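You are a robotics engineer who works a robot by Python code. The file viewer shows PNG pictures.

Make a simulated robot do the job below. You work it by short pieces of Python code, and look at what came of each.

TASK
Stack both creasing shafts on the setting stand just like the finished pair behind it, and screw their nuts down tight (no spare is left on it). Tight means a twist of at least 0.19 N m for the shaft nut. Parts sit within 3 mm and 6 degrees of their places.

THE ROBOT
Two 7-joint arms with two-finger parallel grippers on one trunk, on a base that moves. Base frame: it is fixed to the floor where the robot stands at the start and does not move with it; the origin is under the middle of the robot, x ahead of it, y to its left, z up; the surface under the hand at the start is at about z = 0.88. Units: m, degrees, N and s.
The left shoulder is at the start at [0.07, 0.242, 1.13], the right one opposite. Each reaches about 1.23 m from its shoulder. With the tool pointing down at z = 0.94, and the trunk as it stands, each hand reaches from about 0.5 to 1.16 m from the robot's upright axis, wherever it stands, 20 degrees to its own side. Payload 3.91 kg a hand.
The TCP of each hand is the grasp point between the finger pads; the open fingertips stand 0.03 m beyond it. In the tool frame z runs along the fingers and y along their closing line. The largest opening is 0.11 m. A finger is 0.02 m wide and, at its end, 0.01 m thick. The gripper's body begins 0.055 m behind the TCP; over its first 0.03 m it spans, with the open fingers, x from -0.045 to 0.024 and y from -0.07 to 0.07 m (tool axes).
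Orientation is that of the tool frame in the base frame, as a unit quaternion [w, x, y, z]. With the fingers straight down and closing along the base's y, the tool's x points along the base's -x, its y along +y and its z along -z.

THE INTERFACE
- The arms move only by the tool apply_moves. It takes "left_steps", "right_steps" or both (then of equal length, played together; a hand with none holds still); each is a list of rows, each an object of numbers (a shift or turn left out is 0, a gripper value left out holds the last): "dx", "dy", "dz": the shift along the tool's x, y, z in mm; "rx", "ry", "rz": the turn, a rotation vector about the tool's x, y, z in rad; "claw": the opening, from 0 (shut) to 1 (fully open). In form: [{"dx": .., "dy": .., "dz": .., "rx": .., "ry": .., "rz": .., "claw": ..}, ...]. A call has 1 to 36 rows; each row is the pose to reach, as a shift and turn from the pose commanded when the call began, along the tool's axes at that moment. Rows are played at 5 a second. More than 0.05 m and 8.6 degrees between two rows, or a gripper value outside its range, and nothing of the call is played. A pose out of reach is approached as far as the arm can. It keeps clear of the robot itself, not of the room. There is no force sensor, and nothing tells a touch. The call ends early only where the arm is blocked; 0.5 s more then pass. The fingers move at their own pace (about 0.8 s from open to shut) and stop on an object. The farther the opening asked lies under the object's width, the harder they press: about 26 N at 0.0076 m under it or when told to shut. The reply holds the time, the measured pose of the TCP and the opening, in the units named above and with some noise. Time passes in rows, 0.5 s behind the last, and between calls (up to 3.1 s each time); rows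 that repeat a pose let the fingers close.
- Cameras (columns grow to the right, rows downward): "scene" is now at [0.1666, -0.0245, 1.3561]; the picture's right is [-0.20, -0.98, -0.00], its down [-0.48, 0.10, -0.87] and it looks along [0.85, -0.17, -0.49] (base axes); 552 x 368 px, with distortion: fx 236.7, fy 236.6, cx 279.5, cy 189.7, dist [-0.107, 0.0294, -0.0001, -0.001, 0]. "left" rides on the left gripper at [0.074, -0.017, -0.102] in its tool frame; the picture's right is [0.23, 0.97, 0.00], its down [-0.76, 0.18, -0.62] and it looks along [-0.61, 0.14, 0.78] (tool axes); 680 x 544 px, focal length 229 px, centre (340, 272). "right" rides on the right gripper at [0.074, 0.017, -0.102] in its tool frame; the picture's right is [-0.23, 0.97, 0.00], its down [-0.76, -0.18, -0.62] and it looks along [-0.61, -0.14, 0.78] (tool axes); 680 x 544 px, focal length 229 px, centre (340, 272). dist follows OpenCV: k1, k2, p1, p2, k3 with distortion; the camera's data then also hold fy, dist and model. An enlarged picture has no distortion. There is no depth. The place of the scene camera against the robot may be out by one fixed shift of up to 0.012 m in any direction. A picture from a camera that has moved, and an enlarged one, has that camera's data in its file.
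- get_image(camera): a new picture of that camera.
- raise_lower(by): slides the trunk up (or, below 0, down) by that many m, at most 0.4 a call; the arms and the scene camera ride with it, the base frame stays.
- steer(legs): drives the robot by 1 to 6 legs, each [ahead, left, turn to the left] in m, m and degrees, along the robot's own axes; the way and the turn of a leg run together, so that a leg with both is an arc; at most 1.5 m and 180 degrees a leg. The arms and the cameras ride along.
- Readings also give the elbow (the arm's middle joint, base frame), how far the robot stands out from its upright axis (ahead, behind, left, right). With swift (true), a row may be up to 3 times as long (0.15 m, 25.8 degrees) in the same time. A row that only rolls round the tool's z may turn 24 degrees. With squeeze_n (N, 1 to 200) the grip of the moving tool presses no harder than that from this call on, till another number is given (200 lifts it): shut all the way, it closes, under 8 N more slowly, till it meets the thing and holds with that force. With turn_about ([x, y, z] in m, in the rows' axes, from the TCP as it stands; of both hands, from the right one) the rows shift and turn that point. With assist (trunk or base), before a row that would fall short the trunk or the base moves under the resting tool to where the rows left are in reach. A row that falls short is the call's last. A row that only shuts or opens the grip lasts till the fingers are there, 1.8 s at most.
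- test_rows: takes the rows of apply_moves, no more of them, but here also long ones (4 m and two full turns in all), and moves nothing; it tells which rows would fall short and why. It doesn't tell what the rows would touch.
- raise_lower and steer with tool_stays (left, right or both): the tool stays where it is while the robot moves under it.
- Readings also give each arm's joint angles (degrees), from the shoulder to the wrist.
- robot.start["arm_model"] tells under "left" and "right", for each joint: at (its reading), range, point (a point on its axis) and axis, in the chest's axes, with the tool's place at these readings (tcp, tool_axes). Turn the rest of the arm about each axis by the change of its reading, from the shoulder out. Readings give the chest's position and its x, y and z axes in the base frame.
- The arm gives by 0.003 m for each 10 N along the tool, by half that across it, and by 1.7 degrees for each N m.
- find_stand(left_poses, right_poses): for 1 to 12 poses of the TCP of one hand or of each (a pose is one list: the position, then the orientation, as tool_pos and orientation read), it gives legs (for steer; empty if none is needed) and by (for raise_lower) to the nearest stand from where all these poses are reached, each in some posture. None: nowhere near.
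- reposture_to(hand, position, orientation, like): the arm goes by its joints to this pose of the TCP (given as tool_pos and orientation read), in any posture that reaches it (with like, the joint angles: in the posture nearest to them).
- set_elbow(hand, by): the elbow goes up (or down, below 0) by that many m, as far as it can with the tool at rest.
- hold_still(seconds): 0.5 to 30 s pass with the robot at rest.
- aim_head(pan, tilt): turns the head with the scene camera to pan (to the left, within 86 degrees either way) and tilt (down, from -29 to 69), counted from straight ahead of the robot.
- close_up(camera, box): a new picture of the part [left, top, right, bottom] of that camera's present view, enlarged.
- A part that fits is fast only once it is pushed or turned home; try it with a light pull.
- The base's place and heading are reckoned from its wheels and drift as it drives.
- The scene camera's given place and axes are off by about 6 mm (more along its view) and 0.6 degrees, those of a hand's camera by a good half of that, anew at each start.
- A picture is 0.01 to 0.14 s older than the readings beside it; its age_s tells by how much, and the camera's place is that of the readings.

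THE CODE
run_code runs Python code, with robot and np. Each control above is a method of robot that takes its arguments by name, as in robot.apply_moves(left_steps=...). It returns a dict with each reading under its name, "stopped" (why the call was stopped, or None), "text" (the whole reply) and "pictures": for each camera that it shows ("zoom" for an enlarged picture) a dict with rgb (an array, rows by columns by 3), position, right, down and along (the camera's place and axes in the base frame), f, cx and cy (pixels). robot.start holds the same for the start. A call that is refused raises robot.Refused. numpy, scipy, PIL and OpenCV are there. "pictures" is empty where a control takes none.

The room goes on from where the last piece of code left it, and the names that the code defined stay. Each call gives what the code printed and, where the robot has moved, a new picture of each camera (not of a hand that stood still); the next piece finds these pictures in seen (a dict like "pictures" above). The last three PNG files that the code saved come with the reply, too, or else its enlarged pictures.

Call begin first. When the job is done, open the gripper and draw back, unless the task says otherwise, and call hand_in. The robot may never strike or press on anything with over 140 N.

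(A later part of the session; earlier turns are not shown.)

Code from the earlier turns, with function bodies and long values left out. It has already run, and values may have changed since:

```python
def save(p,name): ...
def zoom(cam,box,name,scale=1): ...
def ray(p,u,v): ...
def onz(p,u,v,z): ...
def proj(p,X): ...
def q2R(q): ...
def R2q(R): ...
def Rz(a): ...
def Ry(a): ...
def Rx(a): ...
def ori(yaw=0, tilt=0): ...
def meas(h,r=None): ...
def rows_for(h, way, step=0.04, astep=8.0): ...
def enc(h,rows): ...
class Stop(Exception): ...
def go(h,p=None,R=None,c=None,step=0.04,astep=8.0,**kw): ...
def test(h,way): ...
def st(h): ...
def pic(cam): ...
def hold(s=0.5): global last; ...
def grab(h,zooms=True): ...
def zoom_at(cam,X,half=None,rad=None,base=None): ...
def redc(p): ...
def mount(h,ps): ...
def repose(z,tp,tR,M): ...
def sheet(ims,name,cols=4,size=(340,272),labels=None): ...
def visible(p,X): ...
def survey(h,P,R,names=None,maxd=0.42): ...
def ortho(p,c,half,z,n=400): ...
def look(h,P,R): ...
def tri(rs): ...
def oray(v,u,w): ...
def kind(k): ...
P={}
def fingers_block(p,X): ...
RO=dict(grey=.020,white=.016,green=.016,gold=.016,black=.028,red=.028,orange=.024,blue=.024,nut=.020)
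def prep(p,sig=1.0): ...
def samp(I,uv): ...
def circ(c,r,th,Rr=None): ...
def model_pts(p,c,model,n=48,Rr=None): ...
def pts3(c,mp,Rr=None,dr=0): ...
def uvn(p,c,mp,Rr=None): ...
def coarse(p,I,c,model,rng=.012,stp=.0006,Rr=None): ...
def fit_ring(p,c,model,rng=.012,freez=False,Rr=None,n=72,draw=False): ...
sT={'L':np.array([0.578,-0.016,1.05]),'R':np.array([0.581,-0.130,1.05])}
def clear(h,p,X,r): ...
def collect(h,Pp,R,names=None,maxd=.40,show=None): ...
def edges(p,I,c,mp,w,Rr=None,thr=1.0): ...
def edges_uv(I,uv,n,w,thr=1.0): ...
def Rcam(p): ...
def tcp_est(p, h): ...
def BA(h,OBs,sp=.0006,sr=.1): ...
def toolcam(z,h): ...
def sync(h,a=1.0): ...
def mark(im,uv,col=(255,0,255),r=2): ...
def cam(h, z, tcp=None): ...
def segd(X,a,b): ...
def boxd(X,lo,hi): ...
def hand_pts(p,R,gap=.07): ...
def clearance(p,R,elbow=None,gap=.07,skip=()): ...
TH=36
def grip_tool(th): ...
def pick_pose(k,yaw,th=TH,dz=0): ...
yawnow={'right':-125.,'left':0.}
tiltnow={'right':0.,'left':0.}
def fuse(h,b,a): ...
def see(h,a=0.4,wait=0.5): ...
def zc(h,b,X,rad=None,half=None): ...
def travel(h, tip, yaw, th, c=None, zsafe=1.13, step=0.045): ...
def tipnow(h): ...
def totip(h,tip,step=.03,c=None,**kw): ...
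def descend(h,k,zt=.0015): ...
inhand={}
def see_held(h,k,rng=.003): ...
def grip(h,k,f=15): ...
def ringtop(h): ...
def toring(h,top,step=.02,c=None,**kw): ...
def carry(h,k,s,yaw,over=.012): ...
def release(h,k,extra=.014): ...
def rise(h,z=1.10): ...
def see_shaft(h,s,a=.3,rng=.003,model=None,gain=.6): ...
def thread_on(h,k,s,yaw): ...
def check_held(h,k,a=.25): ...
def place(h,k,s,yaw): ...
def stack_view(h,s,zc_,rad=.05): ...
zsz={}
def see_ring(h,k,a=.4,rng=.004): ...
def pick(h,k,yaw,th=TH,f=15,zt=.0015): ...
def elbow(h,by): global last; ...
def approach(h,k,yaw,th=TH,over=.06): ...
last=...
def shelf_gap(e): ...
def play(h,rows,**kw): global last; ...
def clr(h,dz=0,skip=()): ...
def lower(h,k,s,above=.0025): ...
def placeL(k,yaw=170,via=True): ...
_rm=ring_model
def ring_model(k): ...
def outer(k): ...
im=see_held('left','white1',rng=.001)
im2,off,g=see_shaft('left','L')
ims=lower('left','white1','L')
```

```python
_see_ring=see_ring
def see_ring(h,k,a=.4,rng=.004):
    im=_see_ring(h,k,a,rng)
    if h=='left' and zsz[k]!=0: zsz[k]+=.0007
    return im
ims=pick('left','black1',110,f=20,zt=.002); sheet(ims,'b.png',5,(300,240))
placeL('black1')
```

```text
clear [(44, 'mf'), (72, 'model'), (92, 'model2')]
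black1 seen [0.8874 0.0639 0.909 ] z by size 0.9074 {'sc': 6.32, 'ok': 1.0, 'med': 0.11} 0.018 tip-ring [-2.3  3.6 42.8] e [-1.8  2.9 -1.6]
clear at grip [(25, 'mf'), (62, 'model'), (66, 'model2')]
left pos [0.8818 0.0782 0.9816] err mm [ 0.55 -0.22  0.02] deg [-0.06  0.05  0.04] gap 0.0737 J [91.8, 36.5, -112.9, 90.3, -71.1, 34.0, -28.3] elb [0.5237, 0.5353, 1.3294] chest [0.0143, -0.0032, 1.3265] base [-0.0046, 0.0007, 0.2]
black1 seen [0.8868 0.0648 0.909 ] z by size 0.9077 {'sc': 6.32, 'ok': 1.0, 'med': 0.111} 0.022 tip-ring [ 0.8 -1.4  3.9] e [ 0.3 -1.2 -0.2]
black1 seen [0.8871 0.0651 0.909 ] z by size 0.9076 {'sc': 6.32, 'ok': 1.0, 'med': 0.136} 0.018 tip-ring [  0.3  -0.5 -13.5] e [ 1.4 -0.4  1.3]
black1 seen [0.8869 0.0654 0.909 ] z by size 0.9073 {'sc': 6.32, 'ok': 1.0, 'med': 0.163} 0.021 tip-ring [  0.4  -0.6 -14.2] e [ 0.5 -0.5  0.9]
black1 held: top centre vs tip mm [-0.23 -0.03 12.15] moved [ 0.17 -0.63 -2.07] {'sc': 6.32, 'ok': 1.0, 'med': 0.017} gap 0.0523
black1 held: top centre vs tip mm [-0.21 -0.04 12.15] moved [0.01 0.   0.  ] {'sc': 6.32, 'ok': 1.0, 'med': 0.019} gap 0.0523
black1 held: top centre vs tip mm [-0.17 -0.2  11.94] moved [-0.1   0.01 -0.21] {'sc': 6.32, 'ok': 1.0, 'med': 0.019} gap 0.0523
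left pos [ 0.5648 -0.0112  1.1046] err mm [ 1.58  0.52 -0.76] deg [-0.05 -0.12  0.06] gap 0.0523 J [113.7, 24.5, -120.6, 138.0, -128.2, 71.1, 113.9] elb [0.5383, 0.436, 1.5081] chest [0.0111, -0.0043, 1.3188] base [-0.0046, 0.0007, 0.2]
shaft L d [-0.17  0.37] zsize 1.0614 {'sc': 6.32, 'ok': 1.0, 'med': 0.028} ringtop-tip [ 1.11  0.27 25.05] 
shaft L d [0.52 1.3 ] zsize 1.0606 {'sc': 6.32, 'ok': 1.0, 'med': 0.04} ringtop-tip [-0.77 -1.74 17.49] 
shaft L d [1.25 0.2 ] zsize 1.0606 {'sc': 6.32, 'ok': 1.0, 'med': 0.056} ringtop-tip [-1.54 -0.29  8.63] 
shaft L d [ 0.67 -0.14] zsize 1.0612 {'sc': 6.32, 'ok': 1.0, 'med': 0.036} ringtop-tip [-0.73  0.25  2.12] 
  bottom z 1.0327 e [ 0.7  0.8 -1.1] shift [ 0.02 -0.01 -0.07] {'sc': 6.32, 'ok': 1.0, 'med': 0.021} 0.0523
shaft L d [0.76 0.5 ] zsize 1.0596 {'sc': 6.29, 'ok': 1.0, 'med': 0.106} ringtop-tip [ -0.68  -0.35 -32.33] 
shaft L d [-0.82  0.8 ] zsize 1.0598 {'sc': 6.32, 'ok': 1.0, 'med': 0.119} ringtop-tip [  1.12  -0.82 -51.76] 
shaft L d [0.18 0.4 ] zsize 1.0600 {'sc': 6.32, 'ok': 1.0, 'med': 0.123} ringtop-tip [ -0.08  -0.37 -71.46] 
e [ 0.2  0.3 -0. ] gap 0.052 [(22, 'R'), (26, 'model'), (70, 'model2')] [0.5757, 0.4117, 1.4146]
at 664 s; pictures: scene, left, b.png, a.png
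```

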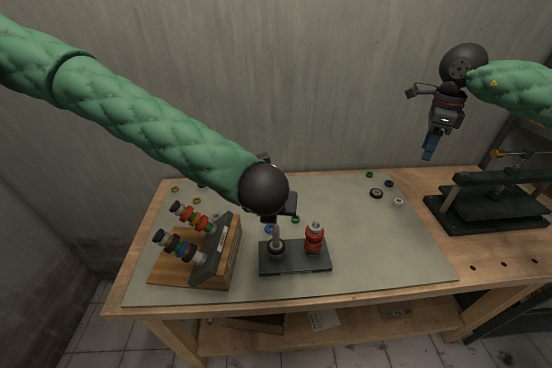

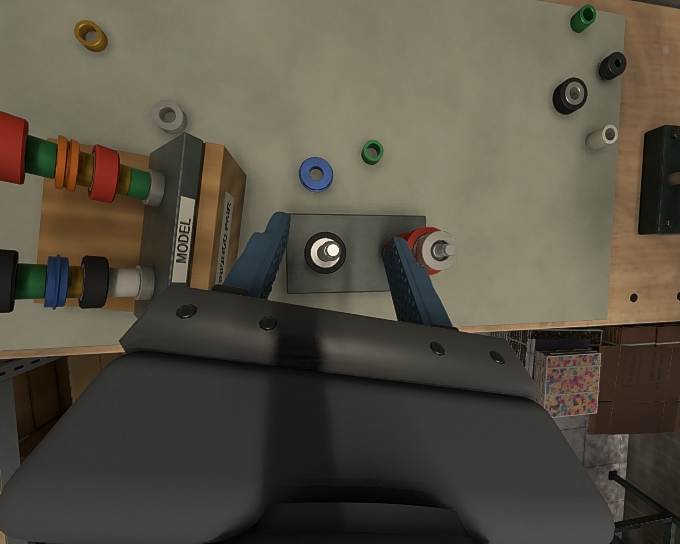

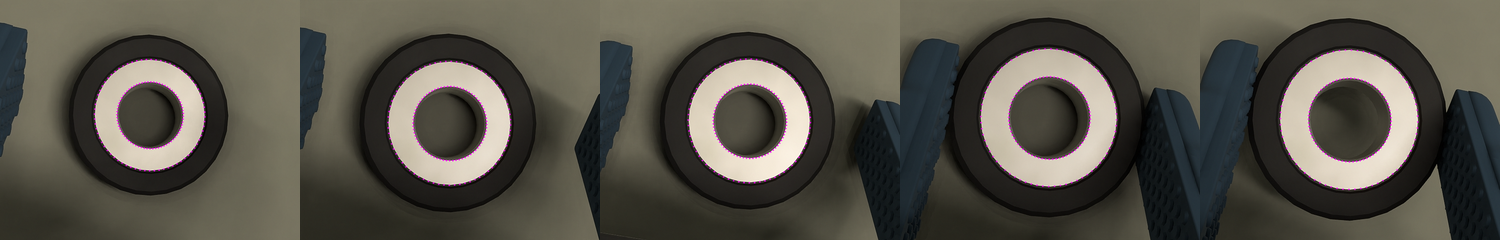

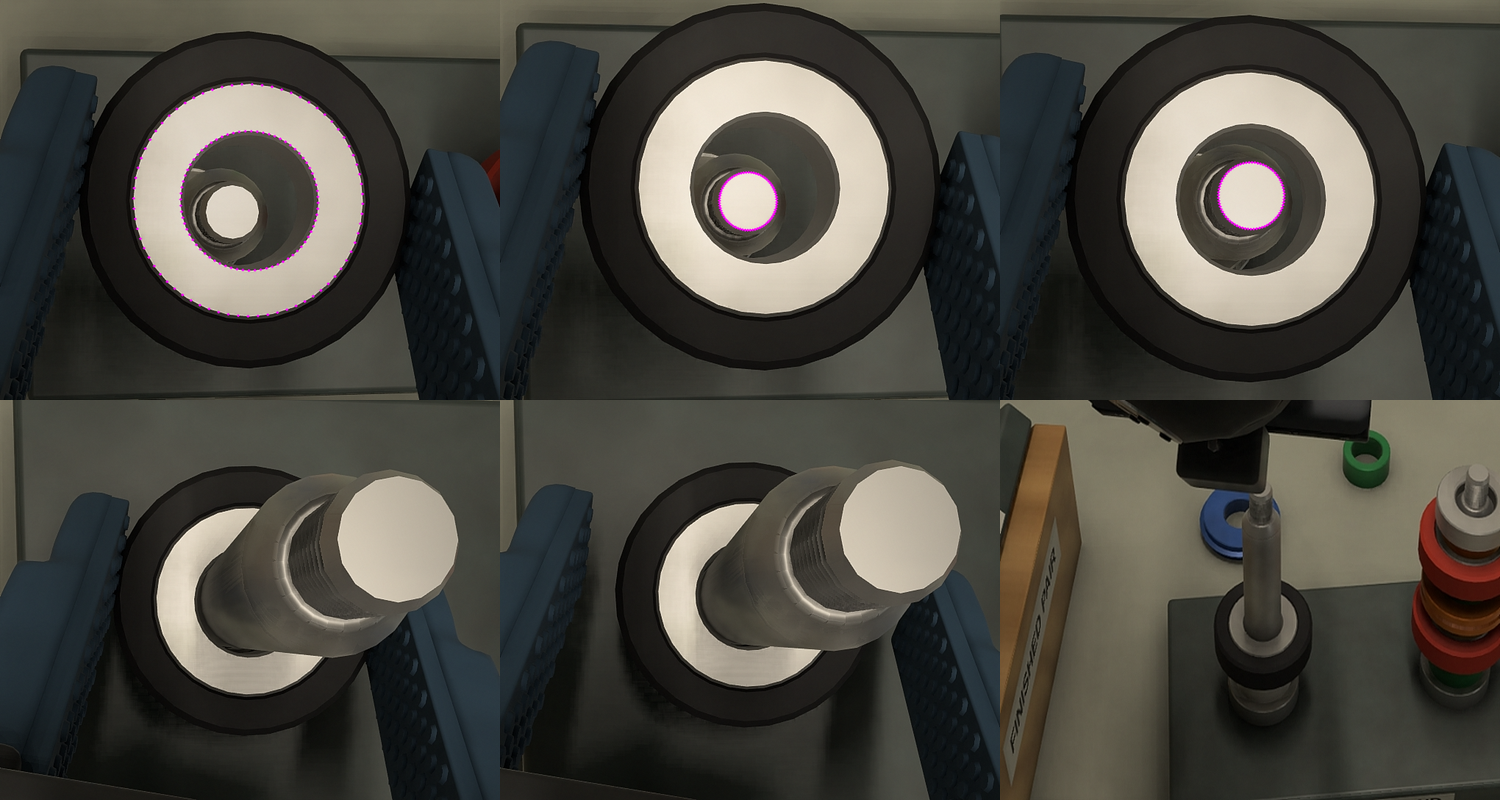

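```python
RO['black']=.027
travel('left',[0.86,0.10,1.13],130,TH)
travel('left',[0.88,0.28,1.13],100,TH); st('left')
b=see('left',.9); ims=[]
for k in('gold4','gold5','nut1','grey2'):
    z=zc('left',b,P[k],rad=.05); c,info=fit_ring(z,P[k],ring_model(k),rng=.012,draw=True); ims.append(info.pop('im')); print(k,P[k],c,info)
    if info['sc']>4: P[k][:2]=c[:2]
sheet(ims,'a.png',4,(400,320))
```

```text
left pos [0.8757 0.294  1.1587] err mm [-2.31  2.73 -1.15] deg [-0.05  0.02  0.06] gap 0.0661 J [101.2, 53.5, -106.3, 89.6, -54.2, 58.8, -55.3] elb [0.4162, 0.6549, 1.3798] chest [0.0105, -0.001, 1.32] base [-0.0046, 0.0007, 0.2]
gold4 [0.858 0.291 0.903] [0.8561 0.2954 0.903 ] {'sc': 6.32, 'ok': 1.0, 'med': 0.108}
gold5 [0.932 0.403 0.903] [0.9219 0.4145 0.903 ] {'sc': 1.84, 'ok': 0.33, 'med': 0.296}
nut1 [0.9539 0.2911 0.911 ] [0.9411 0.283  0.911 ] {'sc': 1.76, 'ok': 0.59, 'med': 0.313}
grey2 [0.7611 0.2014 0.905 ] [0.7607 0.2018 0.905 ] {'sc': 4.82, 'ok': 0.77, 'med': 0.082}
at 670 s; pictures: scene, left, a.png
```

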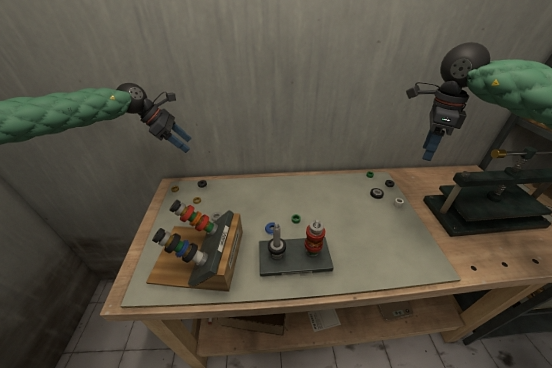

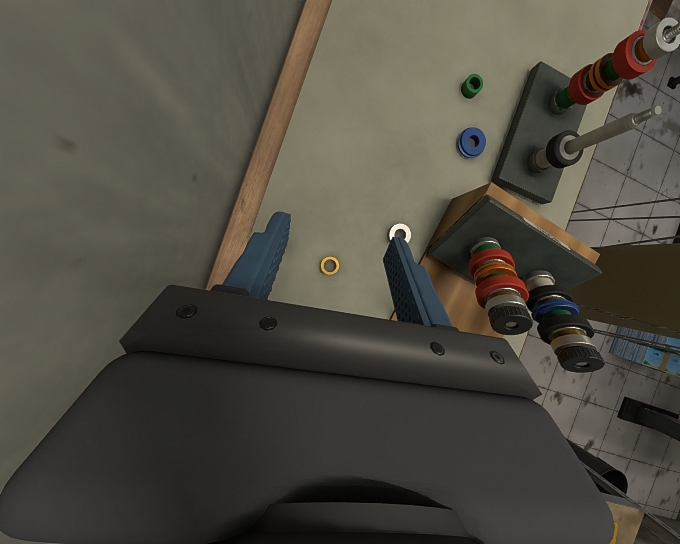

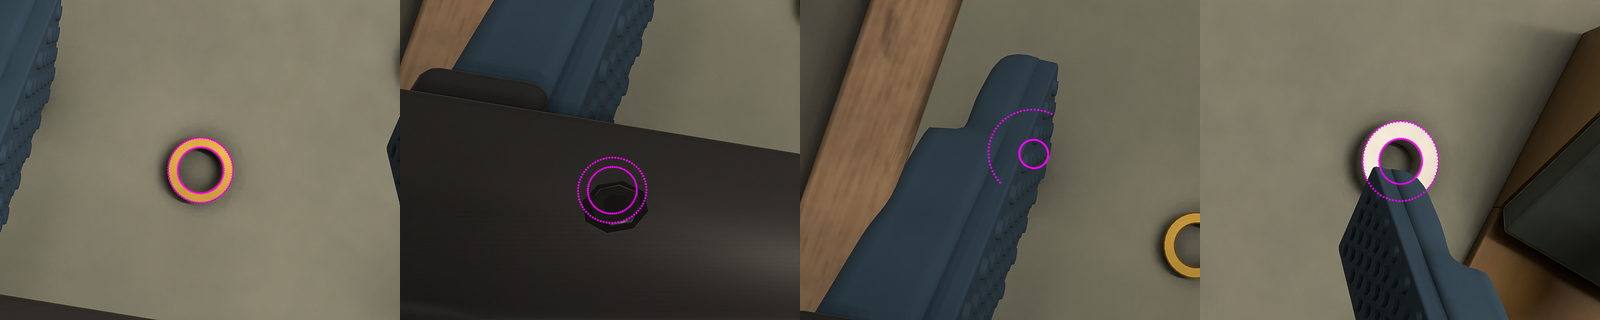

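```python
elbow('left',.12)
ims=pick('left','gold4',100,zt=.001); sheet(ims,'b.png',5,(300,240))
travel('left',[0.86,0.10,1.13],115,TH)
placeL('gold4')
```

```text
left pos [0.876  0.2926 1.1582] err mm [-0.15 -0.33 -0.86] deg [0.05 0.01 0.06] gap 0.0661 J [119.8, 46.1, -136.1, 89.5, -31.7, 48.3, -69.1] elb [0.4251, 0.6152, 1.4956] chest [0.0115, -0.0012, 1.3198] base [-0.0046, 0.0007, 0.2]
clear [(58, 'nut1'), (76, 'model2'), (96, 'grey2')]
gold4 seen [0.8564 0.2955 0.903 ] z by size 0.9009 {'sc': 6.32, 'ok': 1.0, 'med': 0.126} 0.028 tip-ring [ 1.7 -1.3 52.2] e [ 2.5 -1.6  2.8]
clear at grip [(30, 'nut1'), (45, 'model2'), (48, 'gold5')]
left pos [0.8573 0.3051 0.9852] err mm [ 1.2  -0.3   0.13] deg [ 0.05 -0.06  0.12] gap 0.0541 J [100.9, 50.2, -125.7, 89.0, -43.8, 42.2, -69.3] elb [0.4368, 0.6431, 1.3693] chest [0.0104, 0.0002, 1.32] base [-0.0046, 0.0007, 0.2]
gold4 seen [0.8565 0.2947 0.903 ] z by size 0.9016 {'sc': 6.32, 'ok': 1.0, 'med': 0.102} 0.023 tip-ring [-0.5  1.1  9.5] e [-0.8  0.7 -1. ]
gold4 seen [0.8559 0.2963 0.903 ] z by size 0.9012 {'sc': 6.32, 'ok': 1.0, 'med': 0.146} 0.022 tip-ring [ 0.9 -2.1 -8.9] e [ 0.5 -1.4  0.2]
gold4 seen [0.8564 0.2964 0.903 ] z by size 0.9012 {'sc': 6.32, 'ok': 1.0, 'med': 0.15} 0.024 tip-ring [ -0.6  -1.2 -10.1] e [-1.1 -2.1 -0.7]
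gold4 held: top centre vs tip mm [-0.42  0.66  8.36] moved [-1.   -0.5  -1.73] {'sc': 6.05, 'ok': 1.0, 'med': 0.03} gap 0.029
gold4 held: top centre vs tip mm [-0.42  0.66  8.38] moved [0.   0.   0.02] {'sc': 6.07, 'ok': 1.0, 'med': 0.032} gap 0.029
gold4 held: top centre vs tip mm [-0.87 -0.13  8.01] moved [-0.11  0.02 -0.36] {'sc': 6.14, 'ok': 0.99, 'med': 0.027} gap 0.029
left pos [ 0.5629 -0.0105  1.1047] err mm [-0.4   1.07  0.89] deg [-0.15 -0.03 -0.14] gap 0.029 J [114.1, 23.9, -122.2, 138.1, -129.3, 70.1, 115.2] elb [0.54, 0.4331, 1.5183] chest [0.0113, -0.0027, 1.3282] base [-0.0046, 0.0007, 0.2]
shaft L d [0.86 0.01] zsize 1.0604 {'sc': 6.32, 'ok': 1.0, 'med': 0.055} ringtop-tip [-1.2   0.93 20.34] 
shaft L d [0.88 0.1 ] zsize 1.0588 {'sc': 6.32, 'ok': 1.0, 'med': 0.102} ringtop-tip [-0.81  0.65 11.84] 
shaft L d [0.08 1.37] zsize 1.0586 {'sc': 6.32, 'ok': 1.0, 'med': 0.112} ringtop-tip [ 0.3  -1.39  3.84] 
shaft L d [0.61 0.29] zsize 1.0598 {'sc': 6.32, 'ok': 1.0, 'med': 0.079} ringtop-tip [-0.7  -0.03 -3.47] 
  bottom z 1.0335 e [1.2 1.5 1.9] shift [-0.   -0.06 -0.15] {'sc': 5.98, 'ok': 0.97, 'med': 0.027} 0.029
shaft L d [0.61 0.32] zsize 1.0603 {'sc': 6.32, 'ok': 1.0, 'med': 0.087} ringtop-tip [ -0.59  -0.21 -39.51] 
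shaft L d [0.29 0.11] zsize 1.0596 {'sc': 6.32, 'ok': 1.0, 'med': 0.139} ringtop-tip [ -0.13   0.2  -60.37] 
e [1.6 1.1 0. ] gap 0.029 [(22, 'R'), (26, 'model'), (85, 'model2')] [0.5742, 0.408, 1.4343]
at 714 s; pictures: scene, left, b.png, a.png
```

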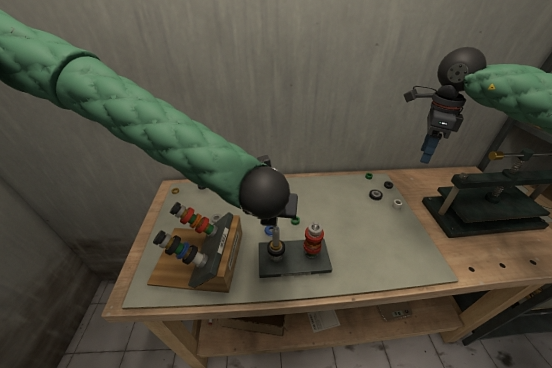

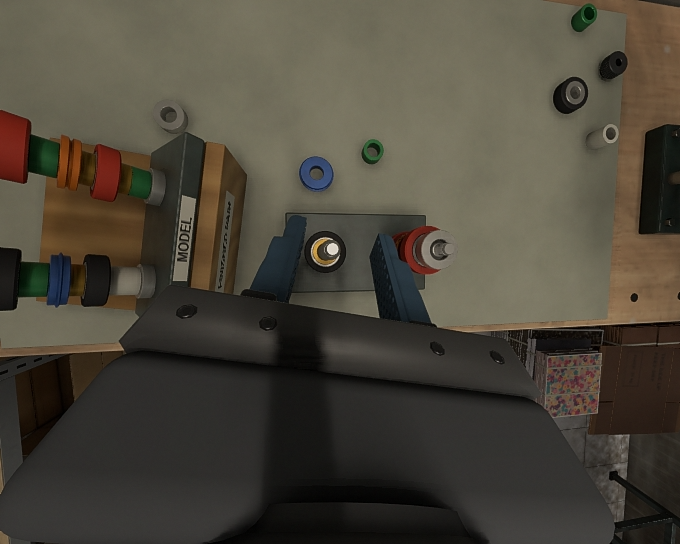

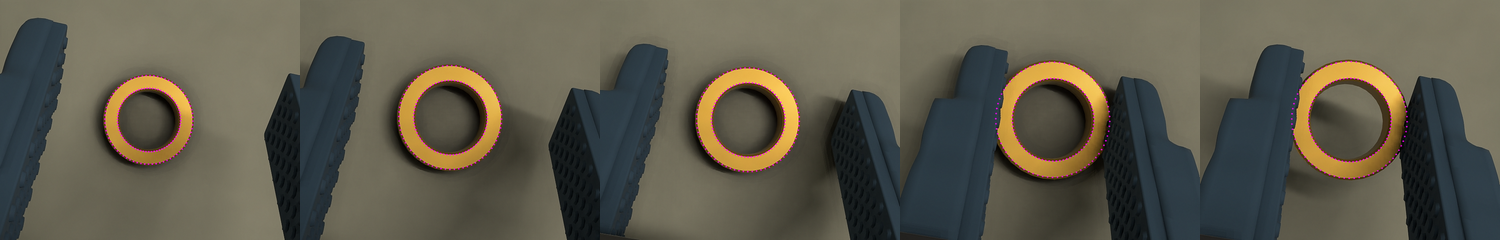

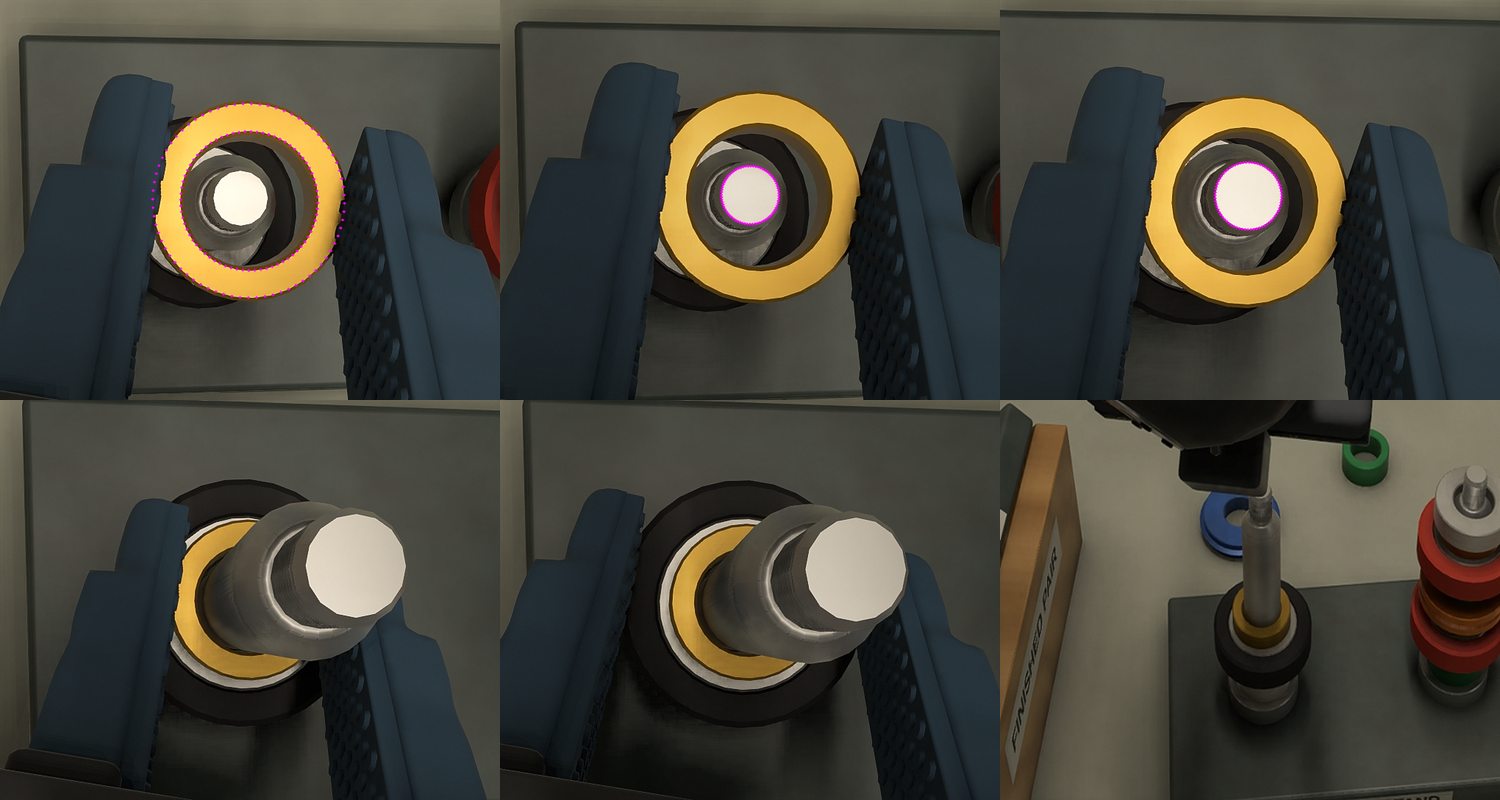

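```python
for k in('blue','green1','grey2','gold5','black2'):
    print(k,[(yw,clearance(*pick_pose(k,yw),gap=2*RO[kind(k)]+.026,skip=(k,))[0]) for yw in range(-60,211,15)])
    print('  vertical',[(yw,clearance(*pick_pose(k,yw,0),gap=2*RO[kind(k)]+.026,skip=(k,))[0]) for yw in range(0,181,30)])
```

```text
blue [(-60, (7, 'plate')), (-45, (14, 'plate')), (-30, (24, 'plate')), (-15, (31, 'green1')), (0, (22, 'model')), (15, (11, 'model2')), (30, (5, 'model')), (45, (0, 'model')), (60, (-6, 'model')), (75, (-16, 'model')), (90, (-19, 'model')), (105, (-16, 'model')), (120, (-9, 'model')), (135, (-7, 'L')), (150, (-11, 'L')), (165, (-36, 'L')), (180, (-63, 'L')), (195, (-57, 'L')), (210, (-29, 'L'))]
  vertical [(0, (-18, 'L')), (30, (-1, 'L')), (60, (7, 'plate')), (90, (1, 'plate')), (120, (7, 'plate')), (150, (20, 'model')), (180, (22, 'model'))]
green1 [(-60, (52, 'plate')), (-45, (52, 'blue')), (-30, (43, 'blue')), (-15, (34, 'blue')), (0, (27, 'blue')), (15, (23, 'blue')), (30, (23, 'blue')), (45, (26, 'blue')), (60, (29, 'blue')), (75, (34, 'blue')), (90, (31, 'model')), (105, (30, 'plate')), (120, (22, 'L')), (135, (-7, 'L')), (150, (-25, 'L')), (165, (-21, 'L')), (180, (-32, 'R')), (195, (-42, 'R')), (210, (-24, 'R'))]
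  vertical [(0, (23, 'R')), (30, (23, 'blue')), (60, (33, 'blue')), (90, (47, 'plate')), (120, (52, 'plate')), (150, (43, 'blue')), (180, (27, 'blue'))]
grey2 [(-60, (-12, 'model2')), (-45, (-10, 'model2')), (-30, (-2, 'model2')), (-15, (8, 'model2')), (0, (18, 'model2')), (15, (8, 'model2')), (30, (-2, 'model2')), (45, (-10, 'model2')), (60, (-12, 'model2')), (75, (-12, 'model2')), (90, (-12, 'model2')), (105, (-12, 'model2')), (120, (-34, 'mf')), (135, (-62, 'mf')), (150, (-58, 'mf')), (165, (-36, 'mf')), (180, (-38, 'model')), (195, (-40, 'model')), (210, (-40, 'model'))]
  vertical [(0, (-15, 'model')), (30, (-16, 'model')), (60, (-16, 'model')), (90, (-12, 'model2')), (120, (-12, 'model2')), (150, (-2, 'model2')), (180, (0, 'model'))]
gold5 [(-60, (11, 'wall')), (-45, (-14, 'wall')), (-30, (-34, 'wall')), (-15, (-46, 'wall')), (0, (-50, 'wall')), (15, (-46, 'wall')), (30, (-34, 'wall')), (45, (-14, 'wall')), (60, (11, 'wall')), (75, (34, 'wall')), (90, (53, 'wall')), (105, (60, 'wall')), (120, (71, 'wall')), (135, (66, 'nut1')), (150, (57, 'nut1')), (165, (50, 'nut1')), (180, (46, 'nut1')), (195, (45, 'nut1')), (210, (36, 'nut1'))]
  vertical [(0, (46, 'nut1')), (30, (48, 'nut1')), (60, (51, 'wall')), (90, (53, 'wall')), (120, (51, 'wall')), (150, (25, 'wall')), (180, (14, 'wall'))]
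black2 [(-60, (16, 'white2')), (-45, (17, 'white2')), (-30, (21, 'white2')), (-15, (27, 'wall')), (0, (23, 'wall')), (15, (21, 'nut2')), (30, (20, 'nut2')), (45, (20, 'nut2')), (60, (26, 'nut2')), (75, (36, 'nut2')), (90, (39, 'white2')), (105, (27, 'white2')), (120, (19, 'white2')), (135, (17, 'white2')), (150, (16, 'white2')), (165, (20, 'white2')), (180, (23, 'white2')), (195, (20, 'white2')), (210, (20, 'nut2'))]
  vertical [(0, (35, 'nut2')), (30, (20, 'nut2')), (60, (27, 'nut2')), (90, (39, 'white2')), (120, (20, 'white2')), (150, (21, 'white2')), (180, (35, 'nut2'))]
at 714 s; pictures: none, as the robot has not moved
```

```python
travel('left',[0.74,-0.03,1.13],120,TH)
ims=pick('left','blue',-15,f=22,zt=.0005); sheet(ims,'b.png',3,(453,362))
z=zoom_at('scene',tipnow('left')); save(z,'a.png')
```

```text
clear [(28, 'mf'), (33, 'model'), (50, 'model2')]
blue seen [ 0.6962 -0.0028  0.905 ] z by size 0.9036 {'sc': 6.32, 'ok': 1.0, 'med': 0.099} 0.022 tip-ring [ 0.2  2.6 48. ] e [0.  2.5 0. ]
clear at grip [(29, 'model'), (30, 'mf'), (33, 'green1')]
left pos [ 0.7081 -0.0032  0.983 ] err mm [ 0.72 -0.15  0.14] deg [-0.03  0.02  0.05] gap 0.0703 J [87.3, 20.7, -105.4, 87.7, -64.3, 95.9, -129.9] elb [0.5883, 0.4007, 1.2883] chest [0.0135, -0.0036, 1.3216] base [-0.0046, 0.0007, 0.2]
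blue seen [ 0.6957 -0.0021  0.905 ] z by size 0.9034 {'sc': 6.32, 'ok': 1.0, 'med': 0.142} 0.025 tip-ring [ 0.7 -1.1  8.7] e [ 0.5 -0.7  1.4]
blue seen [ 0.6959 -0.0014  0.905 ] z by size 0.9046 {'sc': 6.32, 'ok': 1.0, 'med': 0.031} 0.025 tip-ring [ -0.4  -0.8 -11.9] e [-0.5 -0.3 -1.1]
blue held: top centre vs tip mm [-0.14  0.28 11.53] moved [-0.54 -0.51 -0.42] {'sc': 6.32, 'ok': 1.0, 'med': 0.025} gap 0.0514
blue held: top centre vs tip mm [-0.14  0.28 11.54] moved [-0.    0.01  0.02] {'sc': 6.32, 'ok': 1.0, 'med': 0.03} gap 0.0514
at 728 s; pictures: scene, left, b.png, a.png
```

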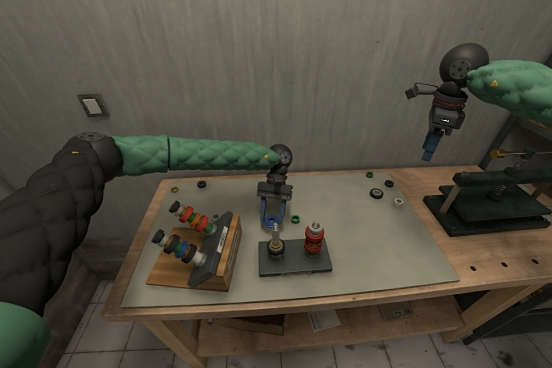

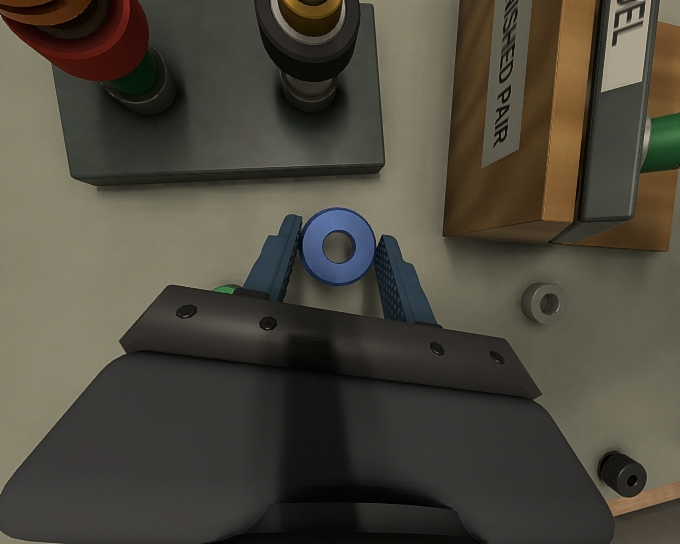

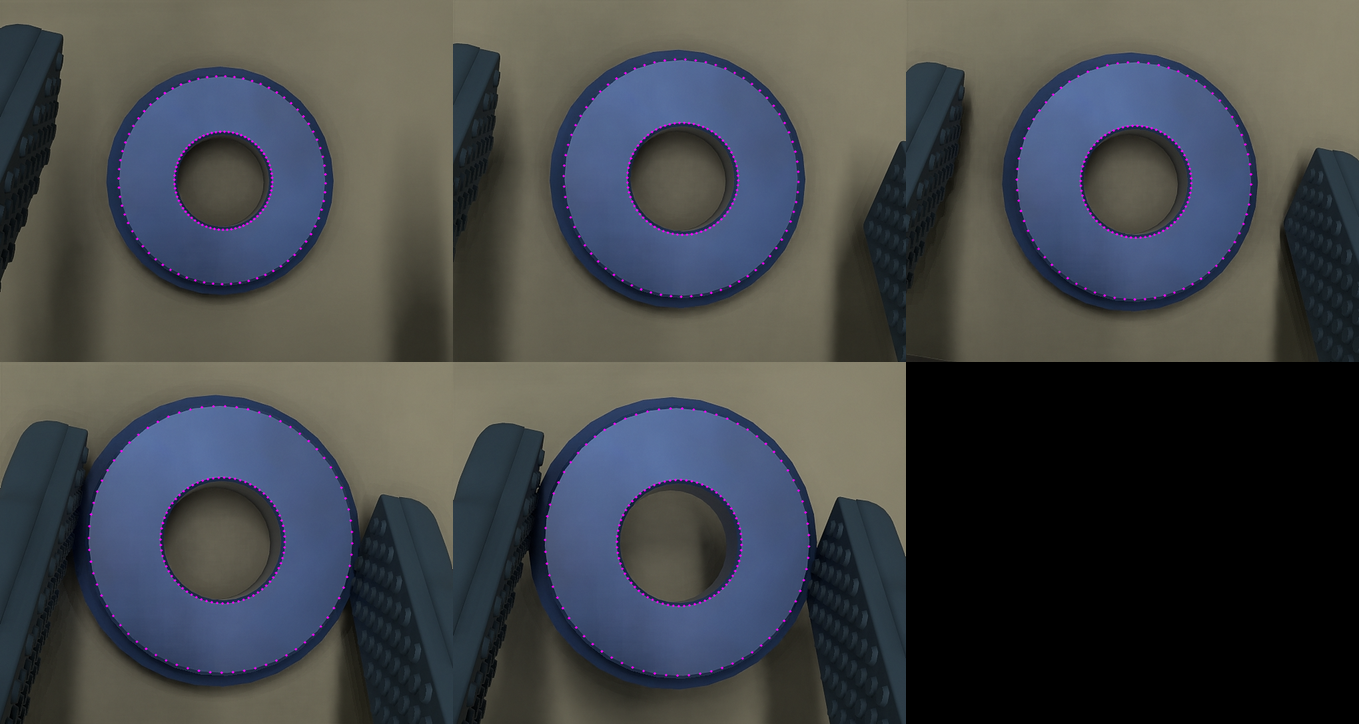

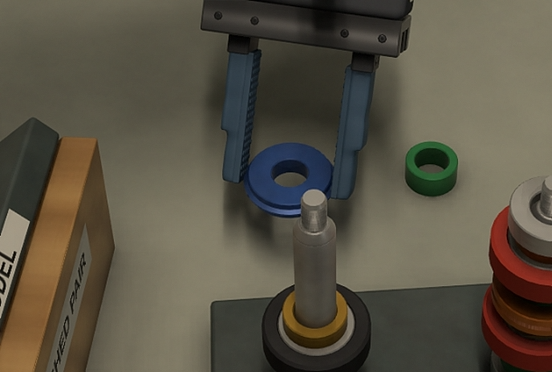

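```python
travel('left',[0.74,-0.03,1.13],110,TH)
placeL('blue',via=False)
```

```text
blue held: top centre vs tip mm [-0.06 -0.23 11.24] moved [-0.23  0.05 -0.31] {'sc': 6.32, 'ok': 1.0, 'med': 0.027} gap 0.0514
left pos [ 0.5631 -0.014   1.1028] err mm [ 0.63 -1.62  0.2 ] deg [-0.11 -0.02 -0.32] gap 0.0514 J [111.0, 25.4, -118.5, 138.1, -128.9, 73.3, 112.5] elb [0.5467, 0.4462, 1.4831] chest [0.01, -0.004, 1.3215] base [-0.0046, 0.0007, 0.2]
shaft L d [1.3  0.69] zsize 1.0611 {'sc': 6.32, 'ok': 1.0, 'med': 0.031} ringtop-tip [-1.72 -1.62 22.5 ] 
shaft L d [-0.12  0.42] zsize 1.0609 {'sc': 6.32, 'ok': 1.0, 'med': 0.037} ringtop-tip [ 0.29 -0.03 13.06] 
shaft L d [0.35 0.39] zsize 1.0600 {'sc': 6.32, 'ok': 1.0, 'med': 0.068} ringtop-tip [-0.17 -0.46  5.17] 
shaft L d [-0.12  0.65] zsize 1.0607 {'sc': 6.32, 'ok': 1.0, 'med': 0.049} ringtop-tip [ 0.48 -0.49 -1.92] 
  bottom z 1.0330 e [0.9 0.5 0.1] shift [-0.02 -0.03 -0.29] {'sc': 6.32, 'ok': 1.0, 'med': 0.061} 0.0513
shaft L d [0.31 0.77] zsize 1.0600 {'sc': 6.32, 'ok': 1.0, 'med': 0.092} ringtop-tip [ -0.26  -0.62 -34.19] 
shaft L d [-0.19  0.24] zsize 1.0600 {'sc': 6.32, 'ok': 1.0, 'med': 0.108} ringtop-tip [  0.41  -0.14 -51.46] 
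e [ 0.3  0.6 -0.8] gap 0.0512 [(22, 'R'), (27, 'model'), (82, 'model2')] [0.5687, 0.4295, 1.4152]
at 750 s; pictures: scene, left, a.png
```

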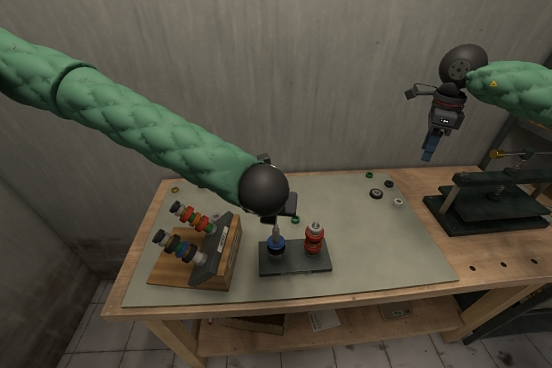

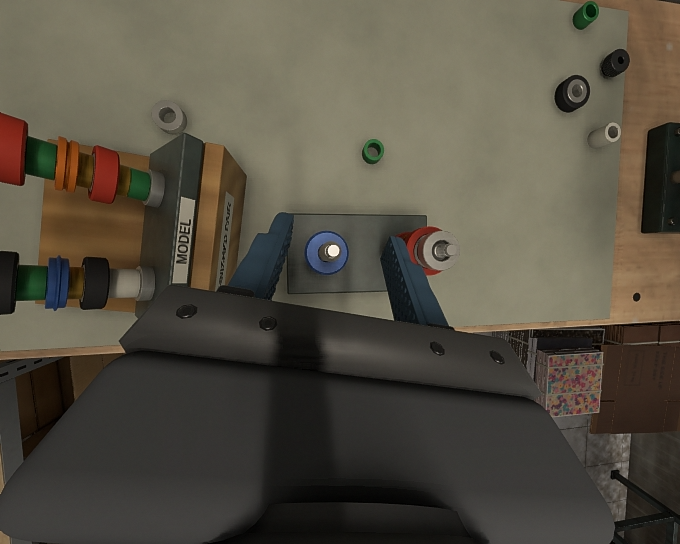

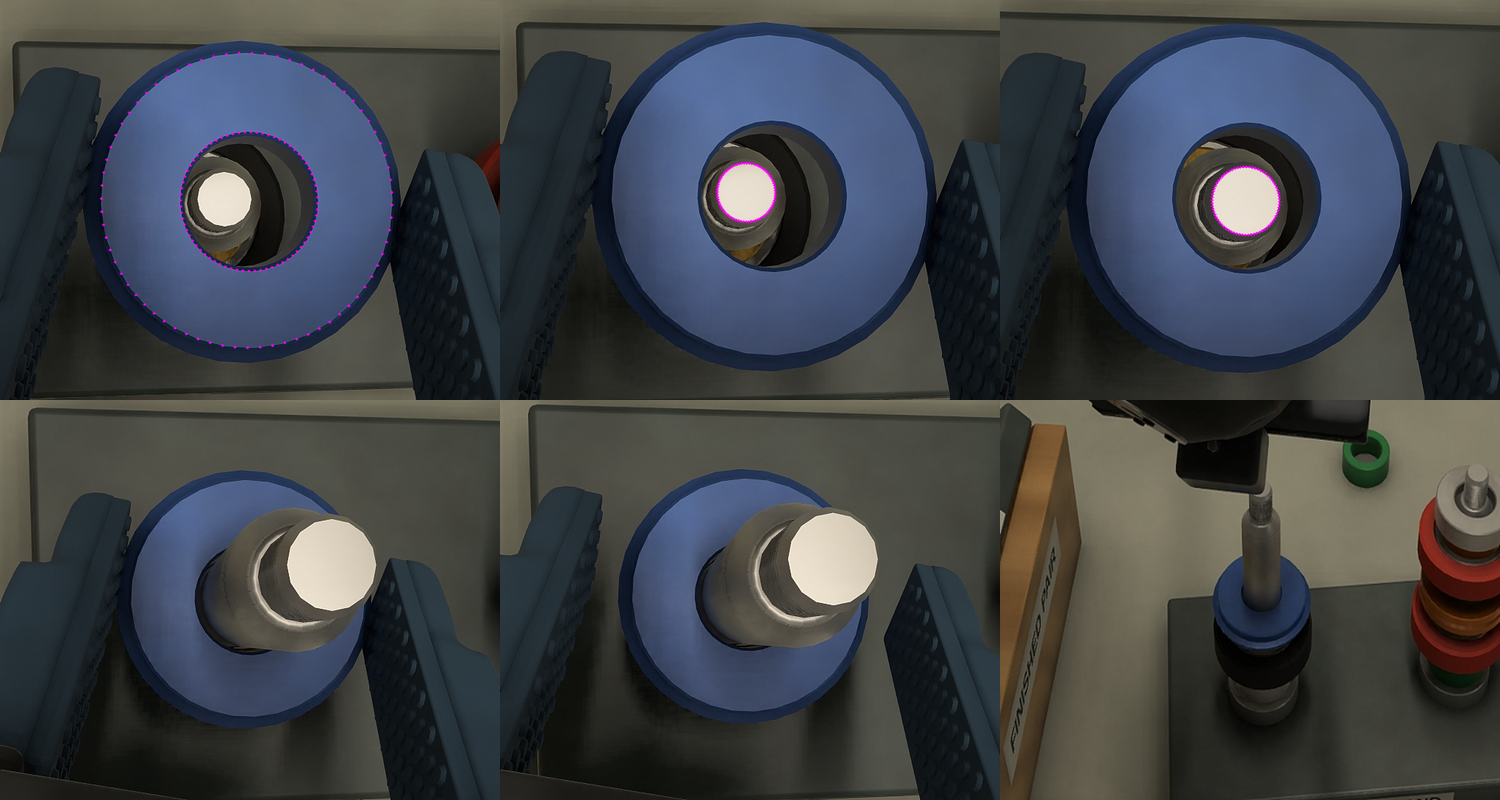

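```python
travel('left',[0.74,-0.06,1.13],120,TH)
ims=pick('left','green1',20,zt=.002); sheet(ims,'b.png',5,(300,240))
travel('left',[0.74,-0.04,1.13],110,TH)
placeL('green1',via=False)
```

```text
clear [(16, 'mf'), (47, 'mn'), (76, 'model')]
green1 seen [ 0.734  -0.0888  0.909 ] z by size 0.9069 {'sc': 6.23, 'ok': 1.0, 'med': 0.129} 0.027 tip-ring [ 3.4 -1.9 44.4] e [ 3.8 -1.7  0.5]
clear at grip [(21, 'mf'), (50, 'model'), (57, 'mn')]
left pos [ 0.7494 -0.0878  0.984 ] err mm [ 1.16 -1.05  0.76] deg [-0.06  0.05  0.03] gap 0.0542 J [84.1, 17.7, -100.8, 80.1, -57.7, 82.7, -103.3] elb [0.594, 0.3723, 1.2628] chest [0.0126, -0.005, 1.3225] base [-0.0046, 0.0007, 0.2]
green1 seen [ 0.7361 -0.0894  0.909 ] z by size 0.9080 {'sc': 6.14, 'ok': 1.0, 'med': 0.071} 0.03 tip-ring [-3.  1.  4.] e [-1.8  0.7 -0.1]
green1 seen [ 0.7368 -0.0903  0.909 ] z by size 0.9080 {'sc': 6.26, 'ok': 1.0, 'med': 0.075} 0.028 tip-ring [ -1.6   0.9 -14.1] e [-2.4  0.  -0.2]
green1 seen [ 0.7362 -0.0898  0.909 ] z by size 0.9084 {'sc': 6.21, 'ok': 1.0, 'med': 0.049} 0.025 tip-ring [ -0.4  -0.2 -14.4] e [-2.3  0.7 -0.5]
green1 held: top centre vs tip mm [-0.47  0.07 14.25] moved [-0.87 -0.09 -0.19] {'sc': 6.32, 'ok': 1.0, 'med': 0.03} gap 0.0313
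green1 held: top centre vs tip mm [-0.46  0.07 14.29] moved [-0.01 -0.    0.04] {'sc': 6.26, 'ok': 1.0, 'med': 0.03} gap 0.0313
green1 held: top centre vs tip mm [ 0.23 -0.3  13.97] moved [-0.17  0.02 -0.31] {'sc': 6.25, 'ok': 1.0, 'med': 0.026} gap 0.0313
left pos [ 0.5642 -0.0151  1.1039] err mm [ 1.55 -2.71  0.07] deg [ 0.19  0.21 -0.03] gap 0.0313 J [110.0, 25.7, -117.9, 137.8, -128.9, 74.0, 111.8] elb [0.5439, 0.4475, 1.4825] chest [0.012, -0.0034, 1.326] base [-0.0046, 0.0007, 0.2]
shaft L d [0.36 0.42] zsize 1.0602 {'sc': 6.32, 'ok': 1.0, 'med': 0.061} ringtop-tip [ 0.11 -1.37 26.34] 
shaft L d [0.77 0.41] zsize 1.0615 {'sc': 6.32, 'ok': 1.0, 'med': 0.024} ringtop-tip [-0.78 -0.11 16.91] 
shaft L d [0.26 0.03] zsize 1.0608 {'sc': 6.32, 'ok': 1.0, 'med': 0.045} ringtop-tip [-0.06  0.37  9.08] 
shaft L d [ 0.15 -0.31] zsize 1.0611 {'sc': 6.32, 'ok': 1.0, 'med': 0.035} ringtop-tip [0.45 0.75 2.04] 
  bottom z 1.0329 e [ 0.8  0.1 -0.2] shift [ 0.01 -0.01 -0.17] {'sc': 6.2, 'ok': 1.0, 'med': 0.023} 0.0313
shaft L d [0.62 0.61] zsize 1.0607 {'sc': 6.32, 'ok': 1.0, 'med': 0.056} ringtop-tip [ -0.47  -0.66 -33.08] 
e [ 0.3  0.1 -1.8] gap 0.0313 [(23, 'R'), (34, 'model'), (98, 'model2')] [0.5723, 0.4301, 1.4206]
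at 785 s; pictures: scene, left, b.png, a.png
```

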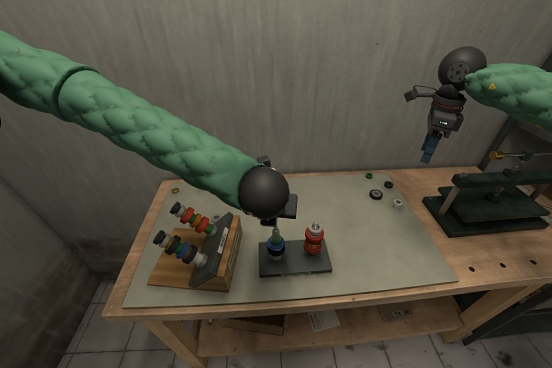

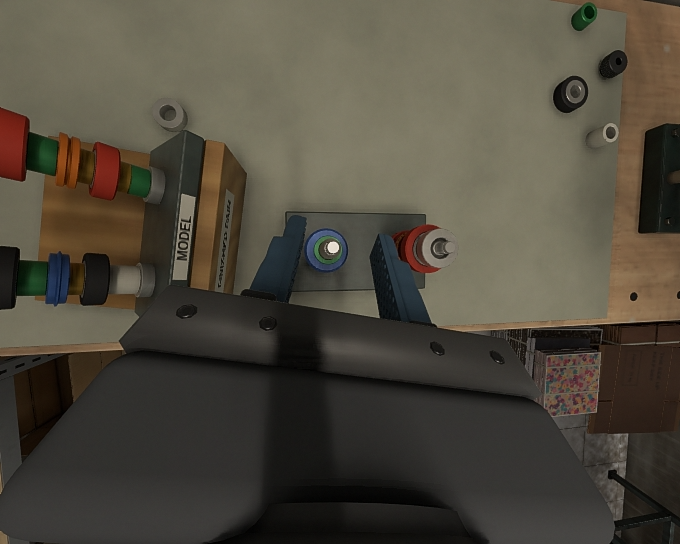

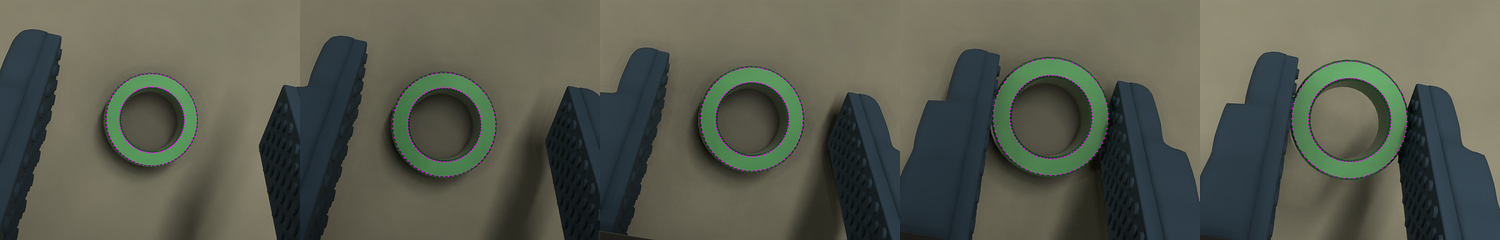

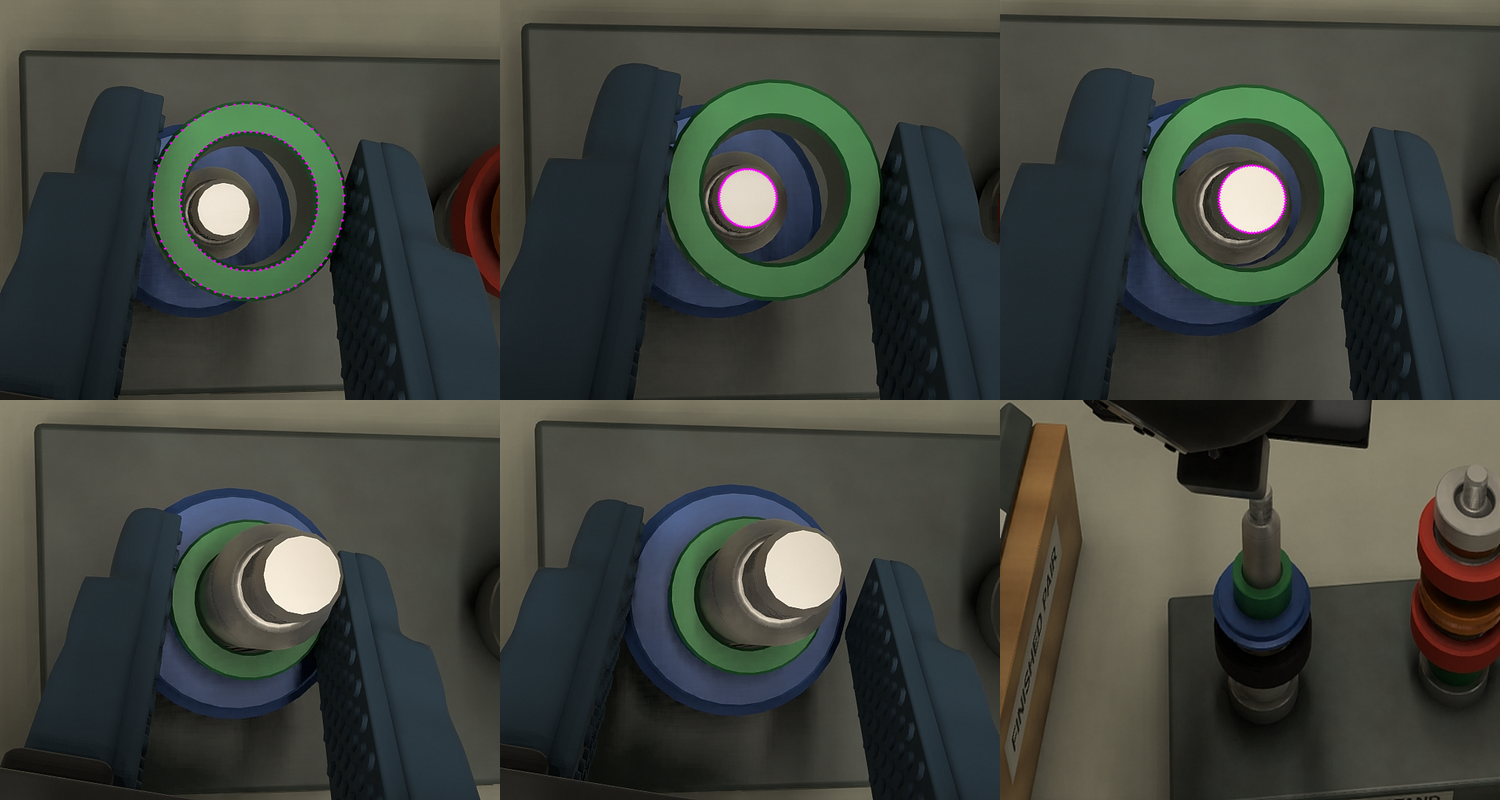

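```python
travel('left',[0.80,0.02,1.13],140,TH)
travel('left',[0.90,0.28,1.15],130,TH); st('left')
see('right',1.0); st('right')
ims=pick('right','black2',-185,f=20,zt=.002); sheet(ims,'b.png',5,(300,240))
travel('right',[0.70,-0.15,1.13],-185,TH); see('right',.9); st('right')
print(test('right',[(np.r_[sT['L'][:2],z]-ori(-190,-TH)@grip_tool(TH)[0],ori(-190,-TH)) for z in(1.12,1.01)]))
```

```text
left pos [0.8955 0.2898 1.18  ] err mm [2.86 1.03 0.15] deg [0.14 0.22 0.13] gap 0.0464 J [109.2, 53.3, -115.6, 95.6, -70.4, 43.8, -15.7] elb [0.4081, 0.655, 1.4261] chest [0.0117, -0.0017, 1.3275] base [-0.0046, 0.0007, 0.2]
right pos [ 0.6561 -0.4188  1.248 ] err mm [-0.13  0.28 -0.1 ] deg [ 0.02 -0.03  0.06] gap 0.0534 J [94.1, 71.5, -81.4, 116.6, -83.6, 100.2, -14.2] elb [0.2744, -0.7444, 1.3487] chest [0.0126, -0.0007, 1.328] base [-0.0046, 0.0007, 0.2]
clear [(39, 'handle'), (55, 'press'), (58, 'white2')]
black2 seen [ 0.8579 -0.4405  0.909 ] z by size 0.9083 {'sc': 6.32, 'ok': 1.0, 'med': 0.048} 0.019 tip-ring [-0.4 -0.6 44. ] e [-1.3  0.4  0.1]
clear at grip [(24, 'white2'), (40, 'nut2'), (43, 'handle')]
right pos [ 0.8461 -0.4402  0.984 ] err mm [-0.01 -0.16  1.08] deg [-0.08 -0.04  0.07] gap 0.0756 J [71.6, 64.4, -86.4, 103.3, -131.3, 55.6, 56.6] elb [0.3253, -0.7108, 1.244] chest [0.013, -0.0015, 1.3258] base [-0.0046, 0.0007, 0.2]
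black2 seen [ 0.8577 -0.4407  0.909 ] z by size 0.9083 {'sc': 6.32, 'ok': 1.0, 'med': 0.056} 0.022 tip-ring [ 0.1 -1.   4. ] e [-0.1 -2.2 -0. ]
black2 seen [ 0.8574 -0.4404  0.909 ] z by size 0.9089 {'sc': 6.32, 'ok': 1.0, 'med': 0.02} 0.021 tip-ring [  0.4  -0.7 -13.8] e [-0.  -1.   0.4]
black2 held: top centre vs tip mm [-0.77  0.36 13.68] moved [-0.39 -0.36 -0.14] {'sc': 6.32, 'ok': 1.0, 'med': 0.022} gap 0.0531
black2 held: top centre vs tip mm [-0.75  0.34 13.7 ] moved [ 0.   -0.    0.02] {'sc': 6.32, 'ok': 1.0, 'med': 0.021} gap 0.0531
right pos [ 0.6891 -0.1499  1.1604] err mm [ 0.33 -0.49 -0.  ] deg [0.03 0.03 0.1 ] gap 0.0531 J [84.5, 49.2, -84.2, 130.4, -128.1, 90.3, 84.5] elb [0.4498, -0.6267, 1.2888] chest [0.0125, 0.0008, 1.3212] base [-0.0046, 0.0007, 0.2]
every row is in reach
at 807 s; pictures: scene, right, left, b.png
```

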